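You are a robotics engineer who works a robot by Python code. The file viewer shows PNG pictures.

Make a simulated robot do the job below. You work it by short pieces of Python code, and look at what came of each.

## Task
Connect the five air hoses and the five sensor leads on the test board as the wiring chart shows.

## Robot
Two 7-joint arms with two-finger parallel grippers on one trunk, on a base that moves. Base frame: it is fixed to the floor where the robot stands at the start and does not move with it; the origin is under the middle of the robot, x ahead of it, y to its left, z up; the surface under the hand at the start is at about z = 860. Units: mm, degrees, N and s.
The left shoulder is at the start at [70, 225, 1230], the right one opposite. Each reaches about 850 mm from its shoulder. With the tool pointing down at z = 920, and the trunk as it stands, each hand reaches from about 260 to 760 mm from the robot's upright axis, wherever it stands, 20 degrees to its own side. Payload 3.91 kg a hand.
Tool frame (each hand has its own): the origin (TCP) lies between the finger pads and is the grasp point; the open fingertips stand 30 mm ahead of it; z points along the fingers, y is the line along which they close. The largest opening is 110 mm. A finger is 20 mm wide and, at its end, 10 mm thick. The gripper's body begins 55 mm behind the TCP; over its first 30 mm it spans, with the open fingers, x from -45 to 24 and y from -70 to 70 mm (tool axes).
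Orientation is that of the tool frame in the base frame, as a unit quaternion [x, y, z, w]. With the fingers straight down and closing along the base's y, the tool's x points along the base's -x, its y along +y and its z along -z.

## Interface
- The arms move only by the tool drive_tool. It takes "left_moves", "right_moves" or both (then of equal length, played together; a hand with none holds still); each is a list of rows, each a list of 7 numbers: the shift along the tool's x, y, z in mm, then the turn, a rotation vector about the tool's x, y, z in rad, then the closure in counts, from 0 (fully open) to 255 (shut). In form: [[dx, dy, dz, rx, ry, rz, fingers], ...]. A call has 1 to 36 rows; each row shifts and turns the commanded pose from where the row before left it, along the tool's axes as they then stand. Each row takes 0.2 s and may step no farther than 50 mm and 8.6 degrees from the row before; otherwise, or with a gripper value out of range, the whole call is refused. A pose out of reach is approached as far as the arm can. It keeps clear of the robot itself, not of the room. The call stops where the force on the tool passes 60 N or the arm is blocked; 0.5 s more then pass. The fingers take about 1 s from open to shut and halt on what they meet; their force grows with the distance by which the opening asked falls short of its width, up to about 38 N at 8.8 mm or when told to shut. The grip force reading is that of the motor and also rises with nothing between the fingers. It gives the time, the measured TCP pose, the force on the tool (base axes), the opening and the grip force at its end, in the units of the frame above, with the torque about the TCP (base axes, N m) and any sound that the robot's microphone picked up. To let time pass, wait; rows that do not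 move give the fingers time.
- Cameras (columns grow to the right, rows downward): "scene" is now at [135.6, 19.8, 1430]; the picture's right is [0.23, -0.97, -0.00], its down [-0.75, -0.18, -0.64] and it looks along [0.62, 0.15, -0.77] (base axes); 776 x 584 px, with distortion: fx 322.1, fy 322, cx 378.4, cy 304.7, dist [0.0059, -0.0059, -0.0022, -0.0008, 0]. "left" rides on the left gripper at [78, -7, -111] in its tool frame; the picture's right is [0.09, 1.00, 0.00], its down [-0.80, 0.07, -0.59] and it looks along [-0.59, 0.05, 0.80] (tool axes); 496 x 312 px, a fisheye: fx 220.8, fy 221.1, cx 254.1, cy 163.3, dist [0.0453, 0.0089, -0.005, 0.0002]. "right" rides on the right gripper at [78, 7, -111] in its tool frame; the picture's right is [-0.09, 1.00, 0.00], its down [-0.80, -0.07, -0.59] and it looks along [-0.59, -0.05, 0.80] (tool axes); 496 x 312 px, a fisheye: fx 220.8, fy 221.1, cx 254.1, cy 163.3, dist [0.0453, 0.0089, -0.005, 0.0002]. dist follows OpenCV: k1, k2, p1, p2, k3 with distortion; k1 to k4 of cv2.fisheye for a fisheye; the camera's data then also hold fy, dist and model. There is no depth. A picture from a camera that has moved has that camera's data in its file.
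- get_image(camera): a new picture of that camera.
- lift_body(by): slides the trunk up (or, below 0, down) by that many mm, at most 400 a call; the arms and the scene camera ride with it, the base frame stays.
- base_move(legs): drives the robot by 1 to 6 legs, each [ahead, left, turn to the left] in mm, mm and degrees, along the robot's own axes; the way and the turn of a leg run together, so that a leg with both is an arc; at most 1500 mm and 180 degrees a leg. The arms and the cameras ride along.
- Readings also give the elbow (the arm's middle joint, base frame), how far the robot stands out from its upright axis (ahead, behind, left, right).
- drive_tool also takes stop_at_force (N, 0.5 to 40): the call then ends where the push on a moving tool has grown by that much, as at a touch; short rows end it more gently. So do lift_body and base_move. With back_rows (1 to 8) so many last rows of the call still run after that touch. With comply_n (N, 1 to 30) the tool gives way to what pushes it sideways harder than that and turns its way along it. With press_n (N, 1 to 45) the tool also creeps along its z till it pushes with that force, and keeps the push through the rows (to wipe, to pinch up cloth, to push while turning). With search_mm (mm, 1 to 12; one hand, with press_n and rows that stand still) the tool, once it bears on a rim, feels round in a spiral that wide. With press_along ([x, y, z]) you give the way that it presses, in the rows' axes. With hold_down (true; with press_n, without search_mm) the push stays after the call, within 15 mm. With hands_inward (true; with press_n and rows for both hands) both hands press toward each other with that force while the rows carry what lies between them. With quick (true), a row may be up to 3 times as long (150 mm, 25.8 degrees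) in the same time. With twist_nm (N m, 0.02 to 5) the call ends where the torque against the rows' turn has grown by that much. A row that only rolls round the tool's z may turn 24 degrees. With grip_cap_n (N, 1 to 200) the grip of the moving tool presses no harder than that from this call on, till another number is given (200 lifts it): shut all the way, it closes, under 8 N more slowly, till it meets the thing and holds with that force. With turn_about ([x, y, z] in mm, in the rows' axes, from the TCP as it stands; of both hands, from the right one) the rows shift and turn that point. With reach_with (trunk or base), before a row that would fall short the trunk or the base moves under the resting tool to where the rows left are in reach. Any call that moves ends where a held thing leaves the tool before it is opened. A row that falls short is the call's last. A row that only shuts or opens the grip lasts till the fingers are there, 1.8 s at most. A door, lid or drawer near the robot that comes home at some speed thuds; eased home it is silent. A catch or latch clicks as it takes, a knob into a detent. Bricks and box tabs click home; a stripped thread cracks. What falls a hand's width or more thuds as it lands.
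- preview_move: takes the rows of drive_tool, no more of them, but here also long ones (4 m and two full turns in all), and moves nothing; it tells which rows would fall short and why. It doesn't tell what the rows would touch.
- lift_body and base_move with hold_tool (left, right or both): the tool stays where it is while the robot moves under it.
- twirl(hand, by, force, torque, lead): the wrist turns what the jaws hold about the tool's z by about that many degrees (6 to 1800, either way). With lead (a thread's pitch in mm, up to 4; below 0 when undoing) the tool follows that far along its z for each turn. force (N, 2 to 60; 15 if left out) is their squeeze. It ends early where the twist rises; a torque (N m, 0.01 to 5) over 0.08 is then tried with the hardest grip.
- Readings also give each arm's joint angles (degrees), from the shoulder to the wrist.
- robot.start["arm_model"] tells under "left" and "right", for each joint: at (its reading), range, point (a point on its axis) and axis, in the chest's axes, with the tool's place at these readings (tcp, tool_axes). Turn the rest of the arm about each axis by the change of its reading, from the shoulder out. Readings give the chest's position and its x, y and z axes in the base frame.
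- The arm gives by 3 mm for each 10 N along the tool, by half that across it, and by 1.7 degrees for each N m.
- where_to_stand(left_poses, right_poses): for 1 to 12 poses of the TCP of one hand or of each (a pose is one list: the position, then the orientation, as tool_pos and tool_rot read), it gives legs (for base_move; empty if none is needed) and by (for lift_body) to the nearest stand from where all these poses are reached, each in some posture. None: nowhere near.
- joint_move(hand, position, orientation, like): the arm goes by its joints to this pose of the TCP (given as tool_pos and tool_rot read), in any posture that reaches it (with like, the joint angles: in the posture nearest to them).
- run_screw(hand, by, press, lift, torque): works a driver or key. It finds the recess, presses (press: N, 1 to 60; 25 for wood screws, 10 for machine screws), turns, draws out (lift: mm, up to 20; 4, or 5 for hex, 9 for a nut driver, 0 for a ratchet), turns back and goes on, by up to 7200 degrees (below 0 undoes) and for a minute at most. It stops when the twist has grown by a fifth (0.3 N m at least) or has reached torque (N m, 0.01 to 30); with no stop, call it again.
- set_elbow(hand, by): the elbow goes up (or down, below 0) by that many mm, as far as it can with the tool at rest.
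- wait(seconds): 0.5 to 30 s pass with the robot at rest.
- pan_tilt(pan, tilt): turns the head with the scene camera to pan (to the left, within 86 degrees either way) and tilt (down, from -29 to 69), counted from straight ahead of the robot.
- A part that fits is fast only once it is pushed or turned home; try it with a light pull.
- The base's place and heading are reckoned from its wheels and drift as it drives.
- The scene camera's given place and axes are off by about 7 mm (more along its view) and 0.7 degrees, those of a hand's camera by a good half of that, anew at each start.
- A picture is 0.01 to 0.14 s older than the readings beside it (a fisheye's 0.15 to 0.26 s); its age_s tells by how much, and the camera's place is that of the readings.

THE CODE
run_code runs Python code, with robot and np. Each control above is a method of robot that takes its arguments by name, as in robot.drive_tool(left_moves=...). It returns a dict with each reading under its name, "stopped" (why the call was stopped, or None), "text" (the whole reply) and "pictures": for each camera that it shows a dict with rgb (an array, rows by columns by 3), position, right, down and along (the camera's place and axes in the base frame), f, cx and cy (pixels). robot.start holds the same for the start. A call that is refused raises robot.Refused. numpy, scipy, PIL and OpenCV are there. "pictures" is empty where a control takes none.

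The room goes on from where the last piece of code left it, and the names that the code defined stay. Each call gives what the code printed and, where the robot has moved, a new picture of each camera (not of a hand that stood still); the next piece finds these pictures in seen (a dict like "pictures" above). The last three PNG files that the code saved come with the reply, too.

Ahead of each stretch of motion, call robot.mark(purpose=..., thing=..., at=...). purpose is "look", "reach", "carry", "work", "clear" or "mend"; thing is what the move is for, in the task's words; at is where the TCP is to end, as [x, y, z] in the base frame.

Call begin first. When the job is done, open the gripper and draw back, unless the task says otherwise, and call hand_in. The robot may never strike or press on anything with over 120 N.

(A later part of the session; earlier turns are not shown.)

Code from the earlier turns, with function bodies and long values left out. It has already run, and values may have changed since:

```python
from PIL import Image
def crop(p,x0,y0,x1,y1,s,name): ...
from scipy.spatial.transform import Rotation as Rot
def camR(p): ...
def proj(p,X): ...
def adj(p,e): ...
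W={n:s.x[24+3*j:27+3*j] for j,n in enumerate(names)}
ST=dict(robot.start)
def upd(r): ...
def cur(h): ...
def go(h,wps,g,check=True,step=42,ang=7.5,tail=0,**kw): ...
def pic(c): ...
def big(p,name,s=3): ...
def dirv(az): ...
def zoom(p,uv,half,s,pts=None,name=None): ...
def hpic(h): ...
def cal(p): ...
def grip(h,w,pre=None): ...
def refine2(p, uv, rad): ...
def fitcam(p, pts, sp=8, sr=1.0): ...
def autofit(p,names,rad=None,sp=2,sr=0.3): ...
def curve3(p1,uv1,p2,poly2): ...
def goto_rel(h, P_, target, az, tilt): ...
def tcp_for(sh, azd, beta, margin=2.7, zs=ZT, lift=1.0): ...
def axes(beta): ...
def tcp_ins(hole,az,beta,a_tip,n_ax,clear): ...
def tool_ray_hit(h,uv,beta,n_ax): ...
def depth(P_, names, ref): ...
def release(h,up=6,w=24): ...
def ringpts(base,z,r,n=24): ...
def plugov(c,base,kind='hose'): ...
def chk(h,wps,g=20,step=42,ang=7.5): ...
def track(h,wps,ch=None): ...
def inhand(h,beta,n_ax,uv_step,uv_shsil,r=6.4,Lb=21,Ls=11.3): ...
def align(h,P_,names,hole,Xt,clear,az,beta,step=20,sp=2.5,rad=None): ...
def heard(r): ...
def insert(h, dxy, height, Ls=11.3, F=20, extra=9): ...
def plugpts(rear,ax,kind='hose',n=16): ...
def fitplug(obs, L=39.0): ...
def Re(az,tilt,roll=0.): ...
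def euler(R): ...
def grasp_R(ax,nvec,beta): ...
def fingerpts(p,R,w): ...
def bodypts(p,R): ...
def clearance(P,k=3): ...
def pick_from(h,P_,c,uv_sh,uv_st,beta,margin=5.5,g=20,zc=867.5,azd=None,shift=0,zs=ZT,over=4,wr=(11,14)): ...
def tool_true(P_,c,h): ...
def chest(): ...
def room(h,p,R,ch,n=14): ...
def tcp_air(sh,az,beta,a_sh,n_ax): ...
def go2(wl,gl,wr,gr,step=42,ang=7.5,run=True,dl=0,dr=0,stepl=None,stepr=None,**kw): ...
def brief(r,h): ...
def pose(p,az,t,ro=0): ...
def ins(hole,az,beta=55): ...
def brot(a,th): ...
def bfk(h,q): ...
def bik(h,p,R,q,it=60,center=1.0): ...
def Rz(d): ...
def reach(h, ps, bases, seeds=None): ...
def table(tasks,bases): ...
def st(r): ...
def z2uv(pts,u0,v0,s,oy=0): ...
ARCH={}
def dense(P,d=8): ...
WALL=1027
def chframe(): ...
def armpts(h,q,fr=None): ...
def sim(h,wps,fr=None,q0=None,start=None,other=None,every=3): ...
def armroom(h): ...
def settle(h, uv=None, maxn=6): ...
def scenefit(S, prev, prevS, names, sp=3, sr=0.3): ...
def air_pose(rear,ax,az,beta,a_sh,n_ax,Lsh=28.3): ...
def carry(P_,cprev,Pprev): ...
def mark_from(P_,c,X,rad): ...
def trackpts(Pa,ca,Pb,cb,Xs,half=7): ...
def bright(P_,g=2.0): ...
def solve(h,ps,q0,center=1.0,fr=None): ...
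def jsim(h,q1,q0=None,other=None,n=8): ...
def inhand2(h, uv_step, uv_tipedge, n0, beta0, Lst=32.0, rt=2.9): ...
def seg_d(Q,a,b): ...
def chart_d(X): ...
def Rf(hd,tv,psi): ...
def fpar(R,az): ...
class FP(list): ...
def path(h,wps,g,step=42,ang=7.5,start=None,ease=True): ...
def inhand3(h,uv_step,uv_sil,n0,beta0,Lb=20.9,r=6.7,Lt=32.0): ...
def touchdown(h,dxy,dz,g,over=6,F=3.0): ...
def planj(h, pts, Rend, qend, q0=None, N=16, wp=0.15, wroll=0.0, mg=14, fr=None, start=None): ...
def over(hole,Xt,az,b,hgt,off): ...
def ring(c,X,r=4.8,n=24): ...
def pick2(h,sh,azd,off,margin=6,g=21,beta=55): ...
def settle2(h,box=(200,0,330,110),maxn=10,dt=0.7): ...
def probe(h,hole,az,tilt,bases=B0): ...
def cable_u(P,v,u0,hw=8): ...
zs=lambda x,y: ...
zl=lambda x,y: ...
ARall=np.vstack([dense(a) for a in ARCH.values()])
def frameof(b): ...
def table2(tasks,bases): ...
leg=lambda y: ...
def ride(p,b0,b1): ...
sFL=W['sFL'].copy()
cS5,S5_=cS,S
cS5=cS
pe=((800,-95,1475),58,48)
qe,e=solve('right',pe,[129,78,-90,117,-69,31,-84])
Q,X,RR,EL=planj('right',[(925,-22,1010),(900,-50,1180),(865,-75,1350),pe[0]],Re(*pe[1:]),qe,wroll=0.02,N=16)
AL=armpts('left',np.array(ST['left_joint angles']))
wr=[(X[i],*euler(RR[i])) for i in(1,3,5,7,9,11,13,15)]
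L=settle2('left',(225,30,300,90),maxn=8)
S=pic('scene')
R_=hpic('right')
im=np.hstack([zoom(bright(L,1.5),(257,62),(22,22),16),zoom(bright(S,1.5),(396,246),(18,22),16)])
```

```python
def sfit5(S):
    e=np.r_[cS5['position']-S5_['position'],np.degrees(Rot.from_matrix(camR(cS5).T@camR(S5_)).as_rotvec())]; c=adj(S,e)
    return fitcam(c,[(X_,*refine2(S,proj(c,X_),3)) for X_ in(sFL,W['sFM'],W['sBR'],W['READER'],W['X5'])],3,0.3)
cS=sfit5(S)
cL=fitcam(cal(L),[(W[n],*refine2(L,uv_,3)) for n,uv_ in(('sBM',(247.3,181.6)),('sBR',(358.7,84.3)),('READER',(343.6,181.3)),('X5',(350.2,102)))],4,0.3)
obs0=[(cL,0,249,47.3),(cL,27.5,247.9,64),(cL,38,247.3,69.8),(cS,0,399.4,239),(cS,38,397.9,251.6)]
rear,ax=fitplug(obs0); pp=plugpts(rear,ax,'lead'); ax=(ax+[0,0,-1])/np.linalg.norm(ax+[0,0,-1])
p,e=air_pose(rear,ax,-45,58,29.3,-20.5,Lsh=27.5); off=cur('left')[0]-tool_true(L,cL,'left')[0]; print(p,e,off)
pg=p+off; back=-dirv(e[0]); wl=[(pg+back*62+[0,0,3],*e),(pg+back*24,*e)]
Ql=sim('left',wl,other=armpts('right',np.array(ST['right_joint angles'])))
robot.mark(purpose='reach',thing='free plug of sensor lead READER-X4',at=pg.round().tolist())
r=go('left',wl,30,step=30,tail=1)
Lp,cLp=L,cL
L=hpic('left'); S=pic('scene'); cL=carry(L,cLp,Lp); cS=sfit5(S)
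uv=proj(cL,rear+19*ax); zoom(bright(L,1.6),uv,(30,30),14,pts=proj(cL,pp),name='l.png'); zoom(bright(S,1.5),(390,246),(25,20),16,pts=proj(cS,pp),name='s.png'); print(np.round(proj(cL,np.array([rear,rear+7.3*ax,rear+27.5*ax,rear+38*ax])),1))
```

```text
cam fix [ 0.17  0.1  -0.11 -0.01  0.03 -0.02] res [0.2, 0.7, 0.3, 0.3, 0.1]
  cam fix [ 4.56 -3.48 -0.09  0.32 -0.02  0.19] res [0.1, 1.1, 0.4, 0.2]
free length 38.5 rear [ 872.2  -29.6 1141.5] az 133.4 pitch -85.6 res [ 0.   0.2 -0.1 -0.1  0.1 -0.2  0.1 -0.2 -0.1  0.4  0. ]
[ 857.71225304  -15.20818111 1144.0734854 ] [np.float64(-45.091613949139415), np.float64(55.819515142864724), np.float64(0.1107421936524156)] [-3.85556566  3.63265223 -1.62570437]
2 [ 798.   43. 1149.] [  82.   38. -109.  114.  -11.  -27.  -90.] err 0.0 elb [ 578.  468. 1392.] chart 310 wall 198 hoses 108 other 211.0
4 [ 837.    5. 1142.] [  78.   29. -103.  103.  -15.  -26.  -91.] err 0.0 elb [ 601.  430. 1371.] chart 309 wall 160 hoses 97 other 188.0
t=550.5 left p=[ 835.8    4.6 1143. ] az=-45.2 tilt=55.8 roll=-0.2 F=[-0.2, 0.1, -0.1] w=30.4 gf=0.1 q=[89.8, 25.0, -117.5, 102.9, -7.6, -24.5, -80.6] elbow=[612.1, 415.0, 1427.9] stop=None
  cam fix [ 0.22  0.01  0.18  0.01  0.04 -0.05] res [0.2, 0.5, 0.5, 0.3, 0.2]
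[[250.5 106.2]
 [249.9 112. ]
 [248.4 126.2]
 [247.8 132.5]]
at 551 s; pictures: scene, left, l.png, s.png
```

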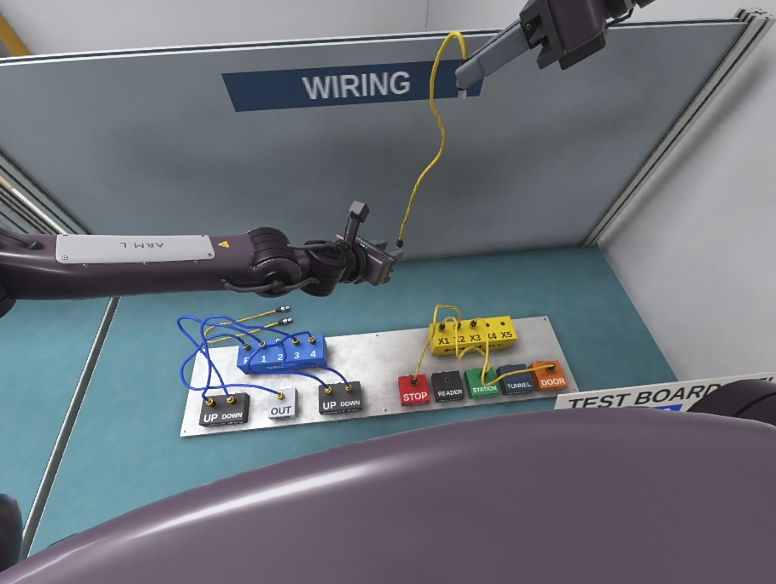

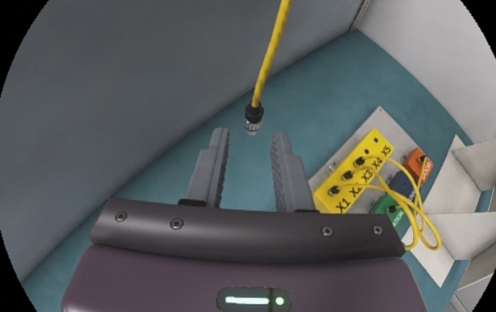

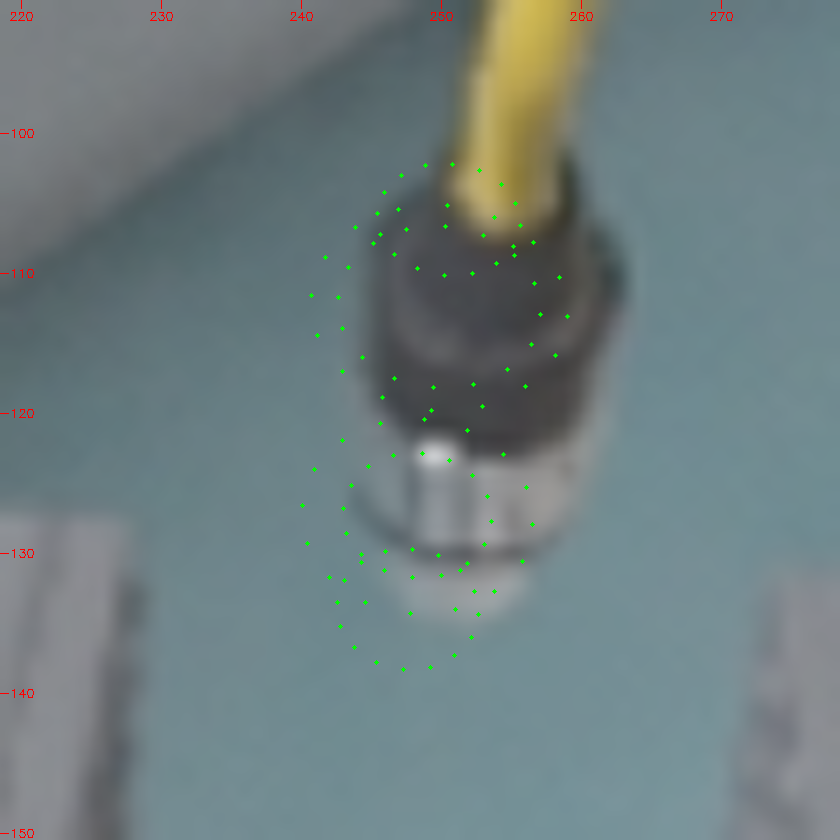

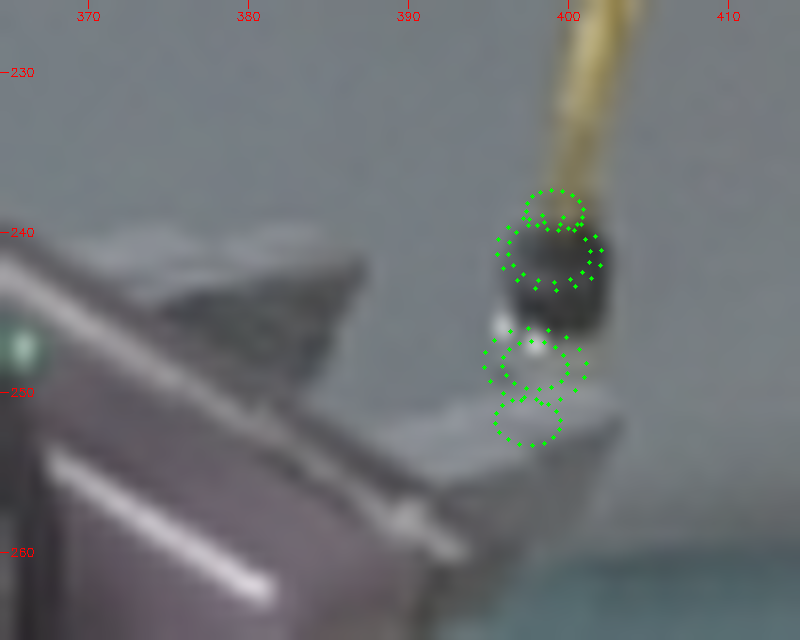

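```python
cL=fitcam(cL,[(W[n],*refine2(L,proj(cL,W[n]),4)) for n in('sBR','X5','X4')],2,0.2)
rear,ax=fitplug([(cL,0,254.5,103.7),(cL,7.3,253.9,109.3),(cL,27.5,251.7,123.7),(cL,38,250.8,130.3),obs0[0],obs0[2],(cS,0,400,238.7),obs0[3],obs0[4]])
pp=plugpts(rear,ax,'lead'); zoom(bright(L,1.6),uv,(30,30),14,pts=proj(cL,pp),name='l.png')
ax=(ax+[0,0,-1])/np.linalg.norm(ax+[0,0,-1])
pT,RT=tool_true(L,cL,'left'); p,e=air_pose(rear,ax,-45,58,29.3,-20.5,Lsh=27.5); off=cur('left')[0]-pT; print(p,e,off,p+off-cur('left')[0])
w2=ST['left_width']/2; C=np.array([[9,w2,30],[9,w2+10.5,30],[9,-w2,30],[9,-w2-10.5,30]]); print(np.round(proj(cS,pT+C@RT.T),1))
```

```text
cam fix [ 0.91 -0.37 -0.29  0.07 -0.04  0.04] res [0.3, 0.1, 0.1]
free length 38.7 rear [ 873.4  -33.2 1140.4] az 124.8 pitch -87.1 res [-0.6  0.4 -0.9  0.7 -0.6  0.8 -0.6  0.6  1.5 -0.8  1.2 -1.8  0.8 -0.3
  1.7 -0.4  1.6 -0.2  0. ]
[ 858.92163263  -18.72157347 1142.73451177] [np.float64(-45.39309769873427), np.float64(56.5626978397425), np.float64(0.4710605759733551)] [-5.12738785  3.88783793 -0.81774967] [ 17.99424479 -19.43373553  -1.0832379 ]
[[401.1 248.8]
 [405.3 251.4]
 [389.1 241.6]
 [385.1 239.1]]
at 551 s; pictures: l.png
```

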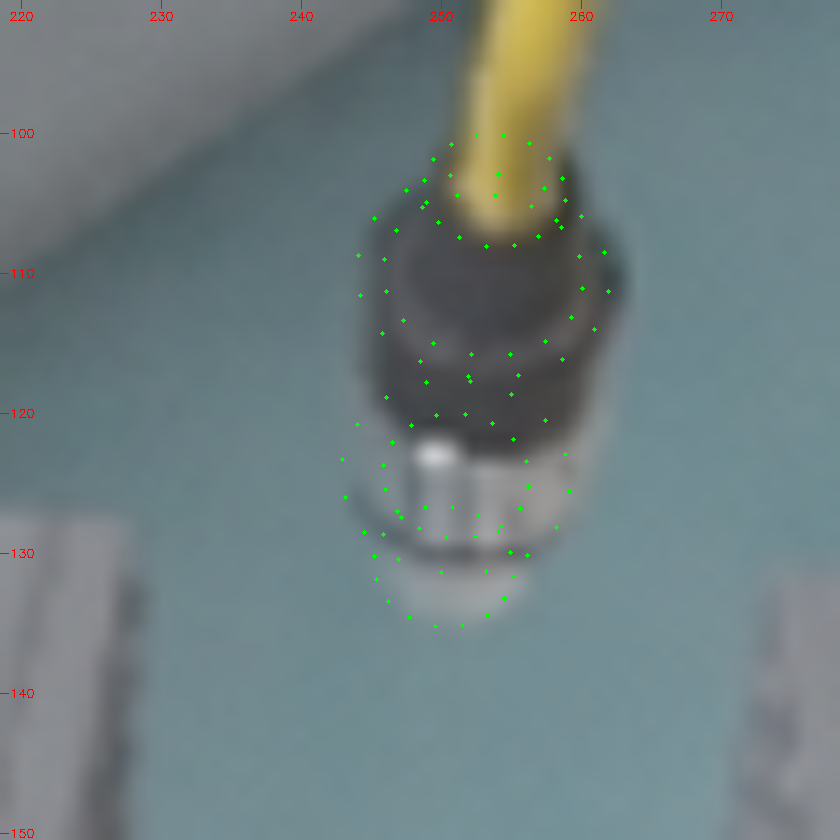

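```python
r=go('left',[(p+off+0.4*dirv(-45)+0.4*dirv(-135),*e)],30,step=11)
r=grip('left',0)
L=hpic('left'); S=pic('scene'); zoom(bright(L,1.8),(250,148),(30,27),14,name='l.png'); zoom(bright(S,1.5),(396,246),(25,20),16,name='s.png')
```

```text
t=552.0 left p=[ 854.   -15.9 1142.1] az=-45.5 tilt=56.5 roll=1.0 F=[-0.5, 0.3, 0.4] w=30.4 gf=0.0 q=[88.5, 20.7, -116.2, 97.8, -8.1, -24.4, -80.1] elbow=[621.8, 391.5, 1420.0] stop=None
t=552.8 left p=[ 854.5  -15.8 1142.3] az=-45.5 tilt=56.5 roll=1.0 F=[0.2, -1.0, 0.0] w=11.9 gf=37.9 q=[88.6, 20.7, -116.1, 97.6, -8.3, -24.3, -80.0] elbow=[621.8, 391.5, 1420.0] stop=None
at 553 s; pictures: scene, left, l.png, s.png
```

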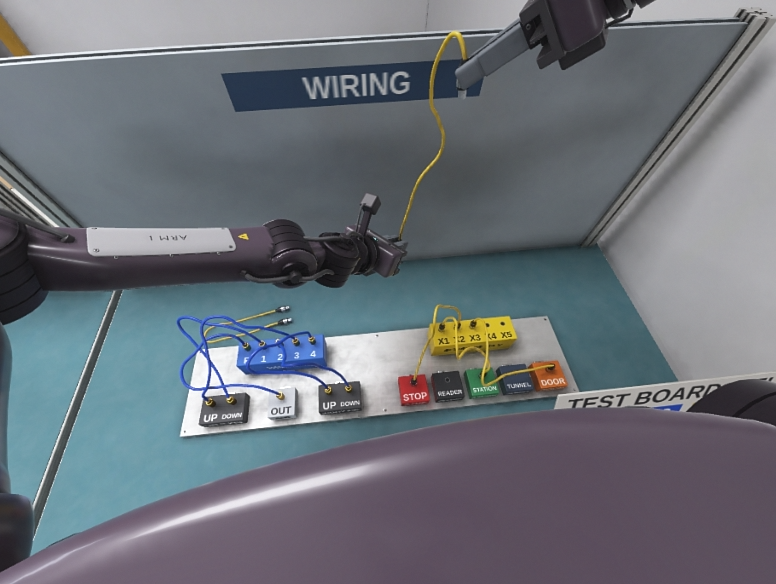

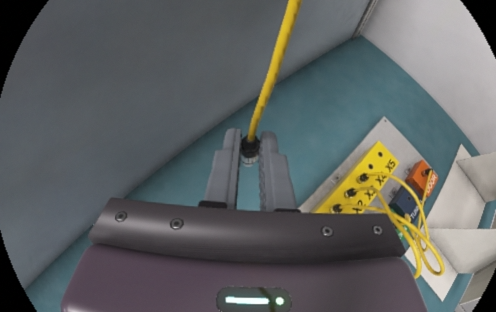

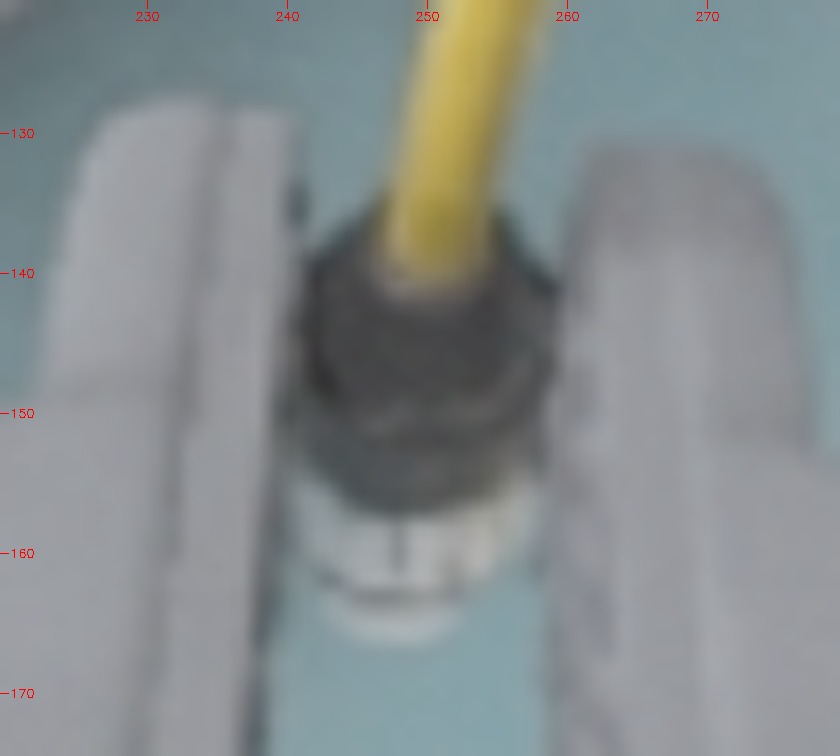

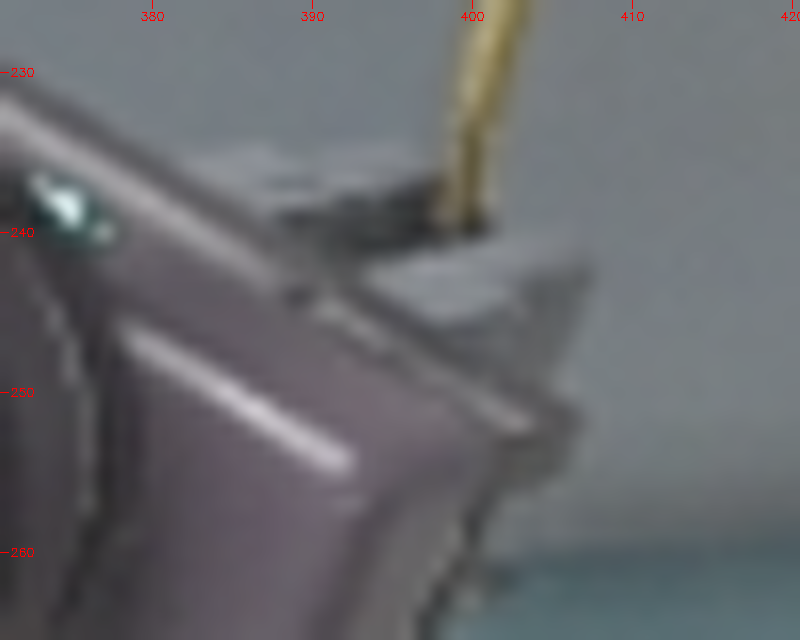

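```python
XtL,bL=inhand2('left',(249.8,143.7),(247.7,166.3),-20.3,58,Lst=30.7,rt=4.3); print(XtL)
XtR,bR=inhand2('right',(252.7,131.3),(255.7,154.2),-24.7,55,Lst=30.7,rt=4.3); print(XtR)
offR=np.array([-4.5,1.8,-2.5]); pr=over('X4',XtR,90,bR,10,offR); print(pr)
wr=[((800,-205,1330),70,51),((778,-258,1120),84,54),(pr,90,bR)]
wl=[((790,-75,1210),-40,55)]
Ql=sim('left',wl); Qr=sim('right',wr,other=armpts('left',Ql[-1])); go2(wl,0,wr,0,stepl=14,stepr=34,dl=6,run=False)
```

```text
beta 59.75 step a 11.1 n -20.6 y [0.4 0.6]
[-25.66383114   0.57027065  38.86834521]
beta 54.75 step a 10.8 n -24.7 y [-0.1 -0.3]
[-19.62902983  -0.25678485  44.06105414]
[ 760.44713458 -262.37561333  981.73341242]
2 [ 800.  -66. 1200.] [  86.   17. -101.  107.  -29.  -39.  -69.] err 0.0 elb [ 637.  371. 1409.] chart 229 wall 196 hoses 89 other nan
3 [ 790.  -75. 1210.] [ 85.  15. -98. 108. -34. -41. -66.] err 0.0 elb [ 639.  363. 1405.] chart 217 wall 206 hoses 100 other nan
2 [ 801. -168. 1396.] [ 121.   86.  -95.  115.  -63.   33. -101.] err 0.0 elb [ 468. -468. 1452.] chart 159 wall 179 hoses 277 other 91.0
5 [ 797. -222. 1284.] [ 105.   92.  -99.  109.  -56.   38. -126.] err 0.0 elb [ 441. -474. 1431.] chart 153 wall 176 hoses 198 other 110.0
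8 [ 784. -253. 1165.] [  87.   88. -104.   98.  -46.   45. -145.] err 0.0 elb [ 460. -470. 1425.] chart 153 wall 185 hoses 122 other 128.0
11 [ 768. -261. 1041.] [  72.   76. -110.   83.  -31.   52. -154.] err 0.0 elb [ 513. -453. 1397.] chart 106 wall 196 hoses 42 other 189.0
13 [ 760. -262.  982.] [  66.   69. -115.   73.  -20.   56. -153.] err 0.0 elb [ 541. -435. 1372.] chart 91 wall 203 hoses 30 other 206.0
17 every row is in reach
at 553 s; pictures: scene
```

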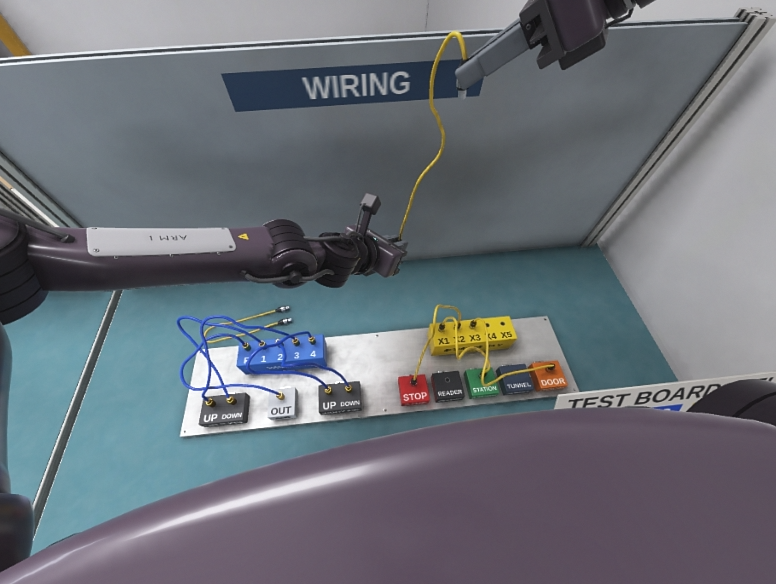

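```python
robot.mark(purpose='carry',thing='sensor lead plug to X4',at=pr.round().tolist())
r=go2(wl,0,wr,0,stepl=14,stepr=34,dl=6); upd(robot.wait(seconds=0.5))
R_=hpic('right'); S=pic('scene'); big(bright(R_,1.3),'r2.png',3); zoom(bright(R_,1.6),(258,162),(40,45),9,name='r.png'); zoom(bright(S,1.3),(470,290),(90,85),5,name='s.png')
```

```text
17 every row is in reach
t=557.2 left p=[ 791.3  -73.9 1211.2] az=-40.2 tilt=55.1 roll=-0.2 F=[-0.3, 0.3, -0.6] w=12.5 gf=37.9 q=[92.9, 13.7, -104.6, 107.9, -30.6, -38.5, -59.7] elbow=[637.4, 357.4, 1445.8] stop=None
t=557.2 right p=[ 760.2 -259.   981.8] az=89.8 tilt=54.9 roll=-0.1 F=[-0.9, 0.8, 0.6] w=12.1 gf=38.7 q=[72.0, 67.6, -125.6, 74.1, -10.3, 56.2, -146.3] elbow=[542.5, -433.3, 1382.6] stop=None
at 558 s; pictures: scene, right, left, r2.png, r.png, s.png
```

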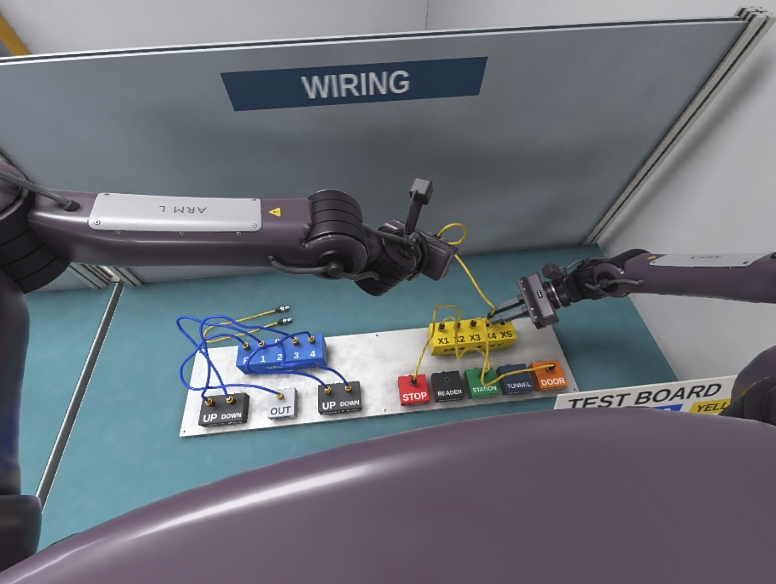

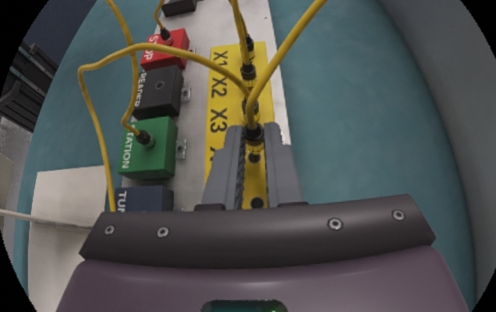

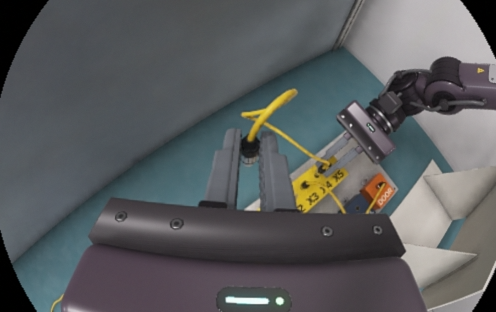

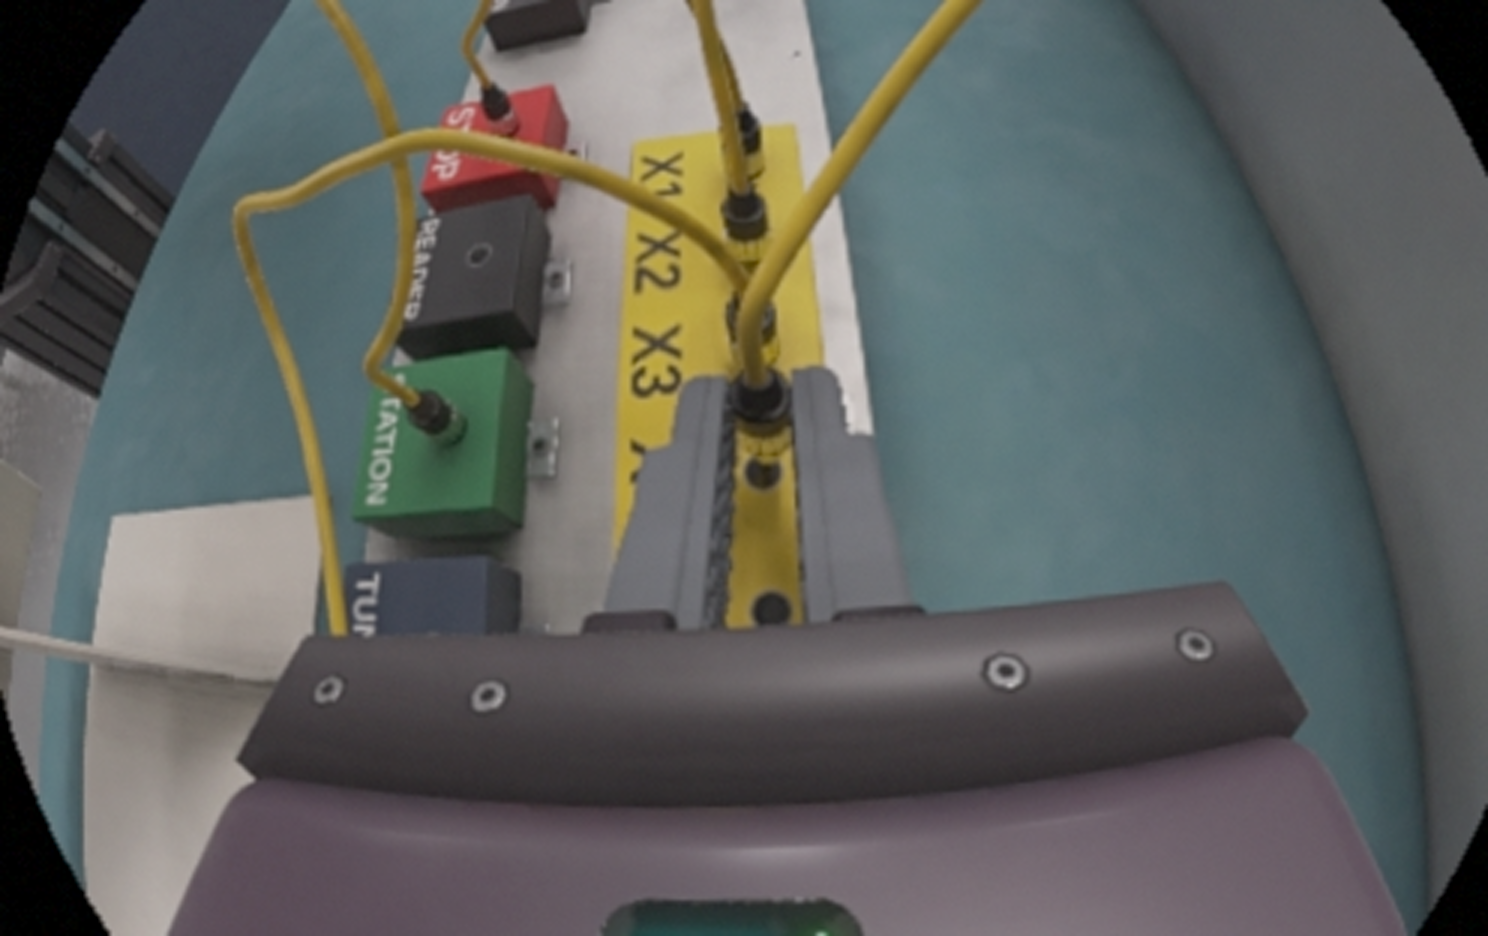

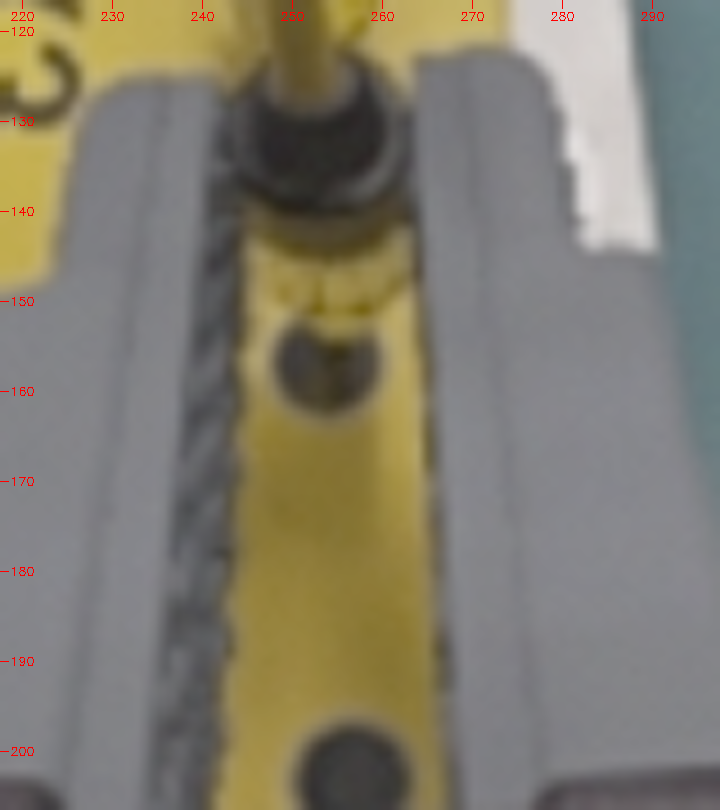

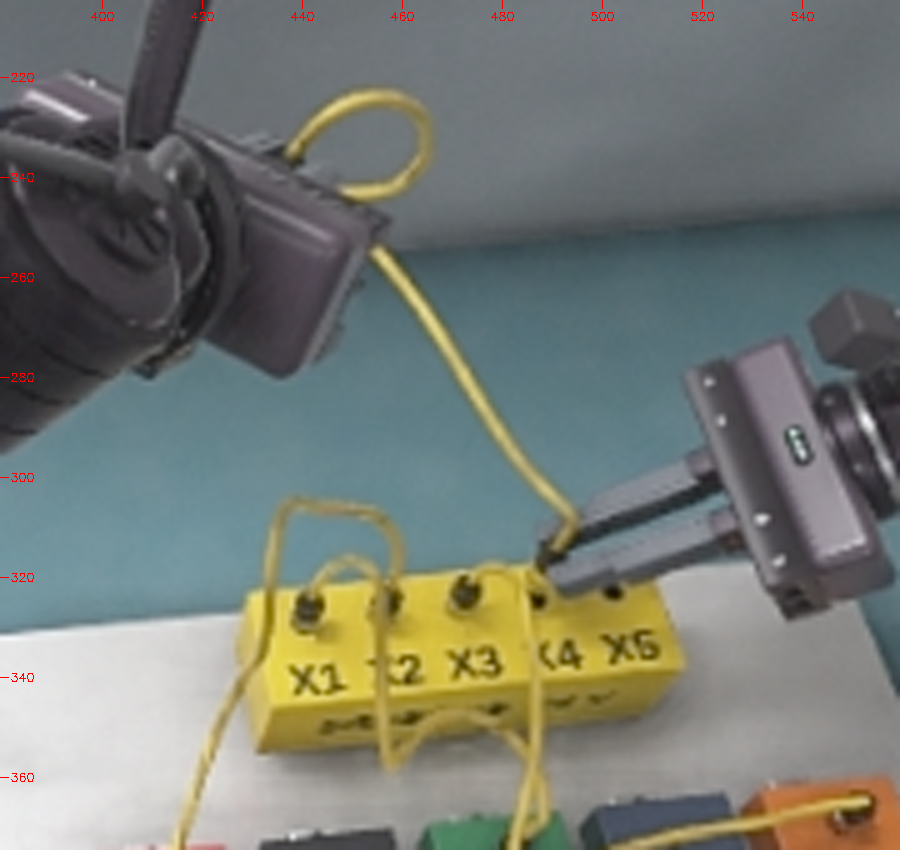

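```python
print(W)
print(brief() if False else '')
```

```text
{'LU': array([645.35783874, 409.0644359 , 902.73326394]), 'LD': array([645.6314972 , 363.30449581, 902.78160177]), 'RU': array([647.23780795, 149.73963566, 902.86121768]), 'RD': array([647.63382145, 104.07179421, 902.83395648]), 'STOP': array([648.64871789, -42.7325561 , 902.72263315]), 'READER': array([ 649.20130731, -122.81414144,  902.68757314]), 'STATION': array([ 649.79869164, -202.44667663,  902.75144811]), 'TUNNEL': array([ 650.26704437, -282.22151046,  902.83400345]), '2': array([761.19358246, 257.20623933, 932.77981462]), '3': array([761.47266075, 219.43527571, 932.78027116]), '4': array([761.70381697, 181.47873095, 932.74243681]), 'X1': array([ 763.91331791, -125.63217752,  932.80099595]), 'X2': array([ 764.19282729, -163.6367049 ,  932.7956318 ]), 'X5': array([ 764.96213187, -277.39252715,  932.81907309]), 'sFL': array([597.45694211, 474.43888937, 875.92991079]), 'sFM': array([602.470097  ,  26.57050666, 873.54643946]), 'sBM': array([791.51818016,  27.96266313, 873.76263385]), 'AIR': array([646.57118777, 256.55225398, 902.7924635 ]), '1': array([760.93756564, 295.11222877, 932.78417368]), 'X3': array([ 764.46546363, -201.60969548,  932.82732813]), 'X4': array([ 764.69034972, -239.52232571,  932.77390552]), 'h1a': array([490.91723045, 195.46643793, 868.63269289]), 'h1b': array([451.53683916, 188.23697637, 869.45363878]), 'y2a': array([408.18483013, 217.80352499, 867.79660562]), 'y2b': array([365.69580226, 201.32690835, 868.33583763]), 'y3a': array([493.47387198,  39.1731866 , 869.22217324]), 'y3b': array([445.08160961,  43.73396631, 869.91350609]), 'h3a': array([ 522.70292079, -107.85141539,  868.1660629 ]), 'h3b': array([ 484.86863397, -127.34783863,  867.41050591]), 'y1b': array([515.2982759 , 401.18118369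, 870.19828578]), 'y1a': array([551.28288946, 403.21225388, 874.01718988]), 'cbBL': array([ 561.37039888, -209.24584798,  861.91406167]), 'cbFL': array([ 382.12775888, -209.9023895 ,  861.11310989]), 'h2a': array([427.48312308, 442.2819195 , 870.08182177]), 'h2b': array([401.1183742 , 457.39456034, 869.22166759]), 'DOOR': array([ 650.91547937, -361.95487405,  902.77761169]), 'P': array([760.66289214, 332.77809029, 932.79329059]), 'sBL': array([790.08832327, 475.65936333, 874.02198562]), 'sBR': array([ 793.00987668, -419.52760022,  874.        ])}
at 558 s; pictures: none, as the robot has not moved
```

```python
pts=[(W['X4'],254.0,156.9),(W['X5'],256.8,203.3),(W['READER'],159.3,84.7),(W['sBM'],265.3,17.5)]
cR=fitcam(cal(R_),pts,6,0.4)
pT,RT=tool_true(R_,cR,'right')
d=W['X4']-(pT+RT@XtR); print('d',d.round(2),'off',(cur('right')[0]-pT).round(2))
from PIL import Image, ImageDraw
im=Image.fromarray(R_['rgb']); k=10; x0,y0,x1,y1=220,110,290,215
im=im.crop((x0,y0,x1,y1)).resize(((x1-x0)*k,(y1-y0)*k),Image.BICUBIC); D=ImageDraw.Draw(im)
for nme in ('X4','X5'):
    for u,v in ring(cR,W[nme]): D.ellipse([(u+.5-x0)*k-1.5,(v+.5-y0)*k-1.5,(u+.5-x0)*k+1.5,(v+.5-y0)*k+1.5],fill='red')
tip=pT+RT@XtR
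for u,v in ring(cR,tip,4.3): D.ellipse([(u+.5-x0)*k-1.5,(v+.5-y0)*k-1.5,(u+.5-x0)*k+1.5,(v+.5-y0)*k+1.5],fill='lime')
im.save('a.png')
```

```text
  cam fix [ 6.14 -2.8   0.43  0.16 -0.05  0.24] res [0.1, 0.1, 0.1, 0.2]
d [ -2.07  -2.7  -10.13] off [-6.98  2.88 -2.28]
at 558 s; pictures: a.png
```

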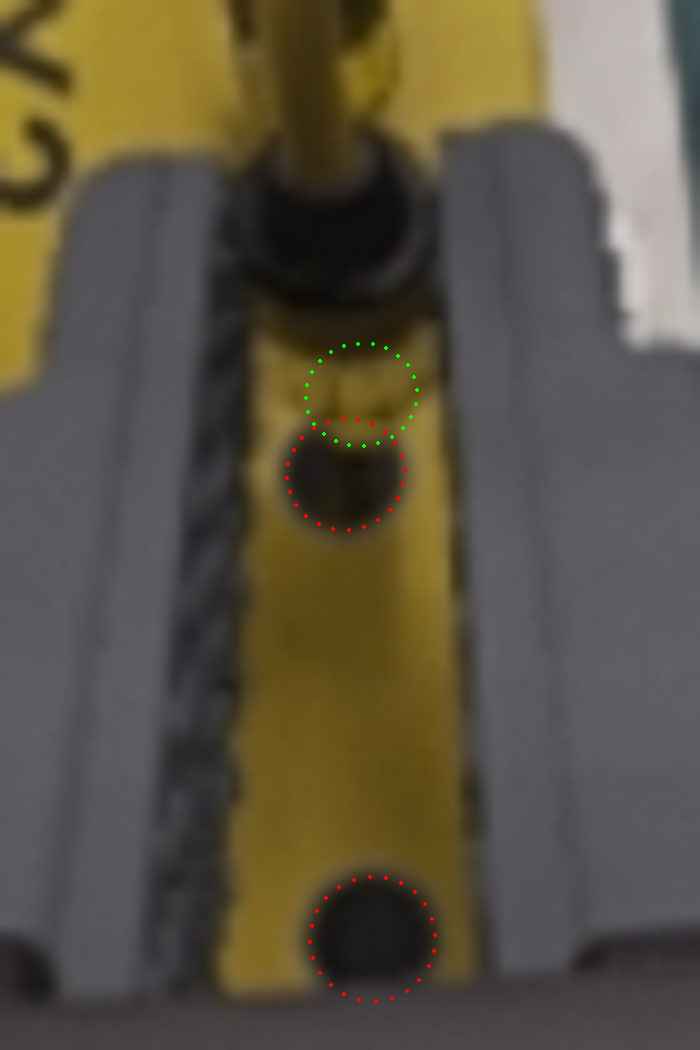

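```python
robot.mark(purpose='work',thing='sensor lead READER-X4: plug into X4',at=[758,-262,962])
ok=insert('right',d[:2],-d[2],Ls=10.5); print(ok)
```

```text
t=560.4 right p=[ 758.8 -263.1  965.9] az=89.9 tilt=54.8 roll=0.5 F=[-1.2, 0.0, -2.7] w=12.1 gf=38.0 q=[68.8, 65.4, -124.8, 70.8, -8.3, 57.4, -146.0] elbow=[548.0, -426.4, 1371.2] stop=stopped in row 10 (right hand): the force on the tool changed by as much as was asked; the commanded pose now lies on the row's line, as far along as the tool got
   > stopped in row 10 (right hand): the force on the tool changed by as much as was asked; the commanded pose now lies on the row's line, as far along as the tool got
tip depth 5.9
t=562.6 right p=[ 758.3 -262.9  961. ] az=90.3 tilt=55.6 roll=0.3 F=[-2.1, -1.5, 1.7] w=12.1 gf=38.2 q=[66.6, 64.4, -123.7, 68.9, -6.6, 58.5, -145.5] elbow=[546.6, -422.3, 1365.5] stop=stopped in row 8 (right hand): the force on the tool changed by as much as was asked; the commanded pose now lies on the row's line, as far along as the tool got
   > heard: snap
   > stopped in row 8 (right hand): the force on the tool changed by as much as was asked; the commanded pose now lies on the row's line, as far along as the tool got
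tip depth 10.8
True
at 563 s; pictures: scene, right
```

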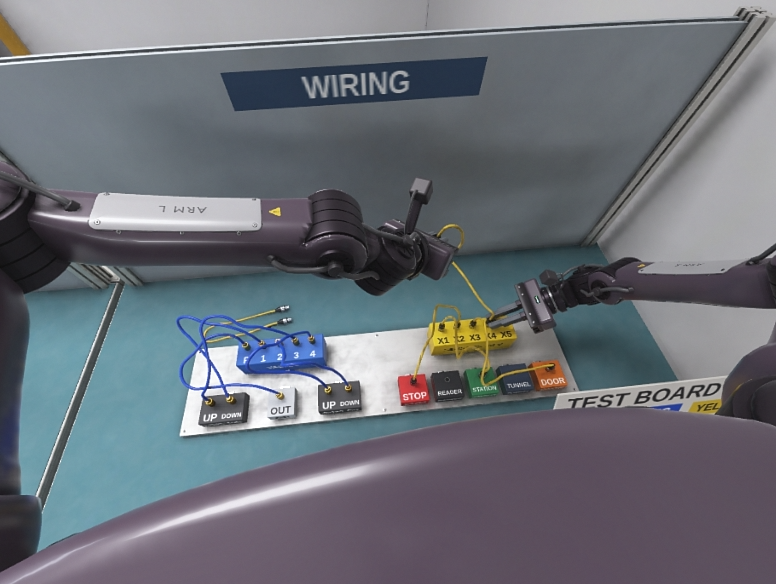

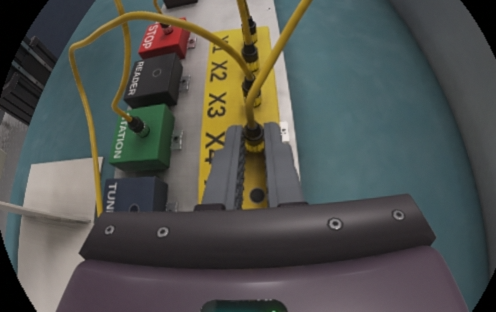

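```python
robot.mark(purpose='clear',thing='sensor lead READER-X4: let go at X4',at=[758,-263,962])
r=release('right',up=1,w=30)
L_=hpic('left'); S=pic('scene')
zoom(L_,(250,150),(40,50),9,name='a.png')
crop(S,380,200,600,420,4,'b.png')
print(XtL,bL,cur('left')[0],ST['left'].keys() if 'left' in ST else ST.keys())
for k in ARCH: print(k,len(ARCH[k]))
for k in ('L1','L2','L3'): print(k,np.round(ARCH[k][::max(1,len(ARCH[k])//14)]).astype(int).tolist())
```

```text
t=564.0 right p=[ 757.5 -262.9  960.6] az=90.2 tilt=54.9 roll=0.1 F=[-0.1, -0.3, 0.2] w=30.4 gf=0.0 q=[67.3, 64.8, -124.1, 69.8, -7.2, 57.6, -145.8] elbow=[550.3, -422.4, 1366.8] stop=None
[-25.66383114   0.57027065  38.86834521] 59.75 [ 790.2  -74.2 1211.2] dict_keys(['stopped', 'text', 'clock', 'left_tool_pos', 'left_tool_rot', 'left_ft_force', 'left_wrist_torque', 'left_width', 'left_gripper_force', 'left_joint angles', 'left_elbow', 'right_tool_pos', 'right_tool_rot', 'right_ft_force', 'right_wrist_torque', 'right_width', 'right_gripper_force', 'right_joint angles', 'right_elbow', 'trunk travel left (down, up)', 'robot x, y, heading', 'stands out', 'chest position', 'chest axes', 'head pan, tilt', 'pictures', 'arm_model', "left joints allow a turn about the tool's z of", 'stopped in row 13 (left hand)', 'left_mean force', 'right_mean force', 'the left tool went since the first touch', 'stopped in row 6 (left hand)', 'stopped in row 8 (left hand)', 'stopped in row 10 (left hand)', 'heard', "right joints allow a turn about the tool's z of", 'stopped in row 10 (right hand)', 'stopped in row 9 (left hand)', 'right hand out of reach, approached as far as the arm can', 'stopped in row 8 (right hand)', 'stopped in row 9 (right hand)', 'stopped in row 11 (left hand)', 'stopped in row 7 (left hand)', 'stopped in row 6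 (right hand)'])
RD 9
AP 8
LD 8
LU 6
RU 6
L1 13
L2 11
L3 11
L1 [[650, -202, 931], [651, -204, 953], [674, -198, 975], [681, -174, 999], [669, -144, 1025], [652, -123, 1044], [641, -111, 1066], [648, -102, 1080], [699, -121, 1076], [724, -127, 1056], [748, -129, 1025], [762, -128, 986], [764, -126, 961]]
L2 [[764, -164, 961], [759, -163, 975], [756, -132, 1053], [744, -106, 1085], [731, -89, 1106], [709, -76, 1104], [680, -66, 1075], [668, -64, 1035], [682, -63, 997], [649, -42, 946], [649, -43, 931]]
L3 [[764, -202, 961], [742, -203, 1001], [723, -195, 1034], [680, -185, 1035], [630, -170, 1005], [605, -175, 975], [616, -198, 960], [631, -231, 951], [641, -272, 942], [646, -318, 935], [651, -362, 931]]
at 564 s; pictures: scene, right, a.png, b.png
```

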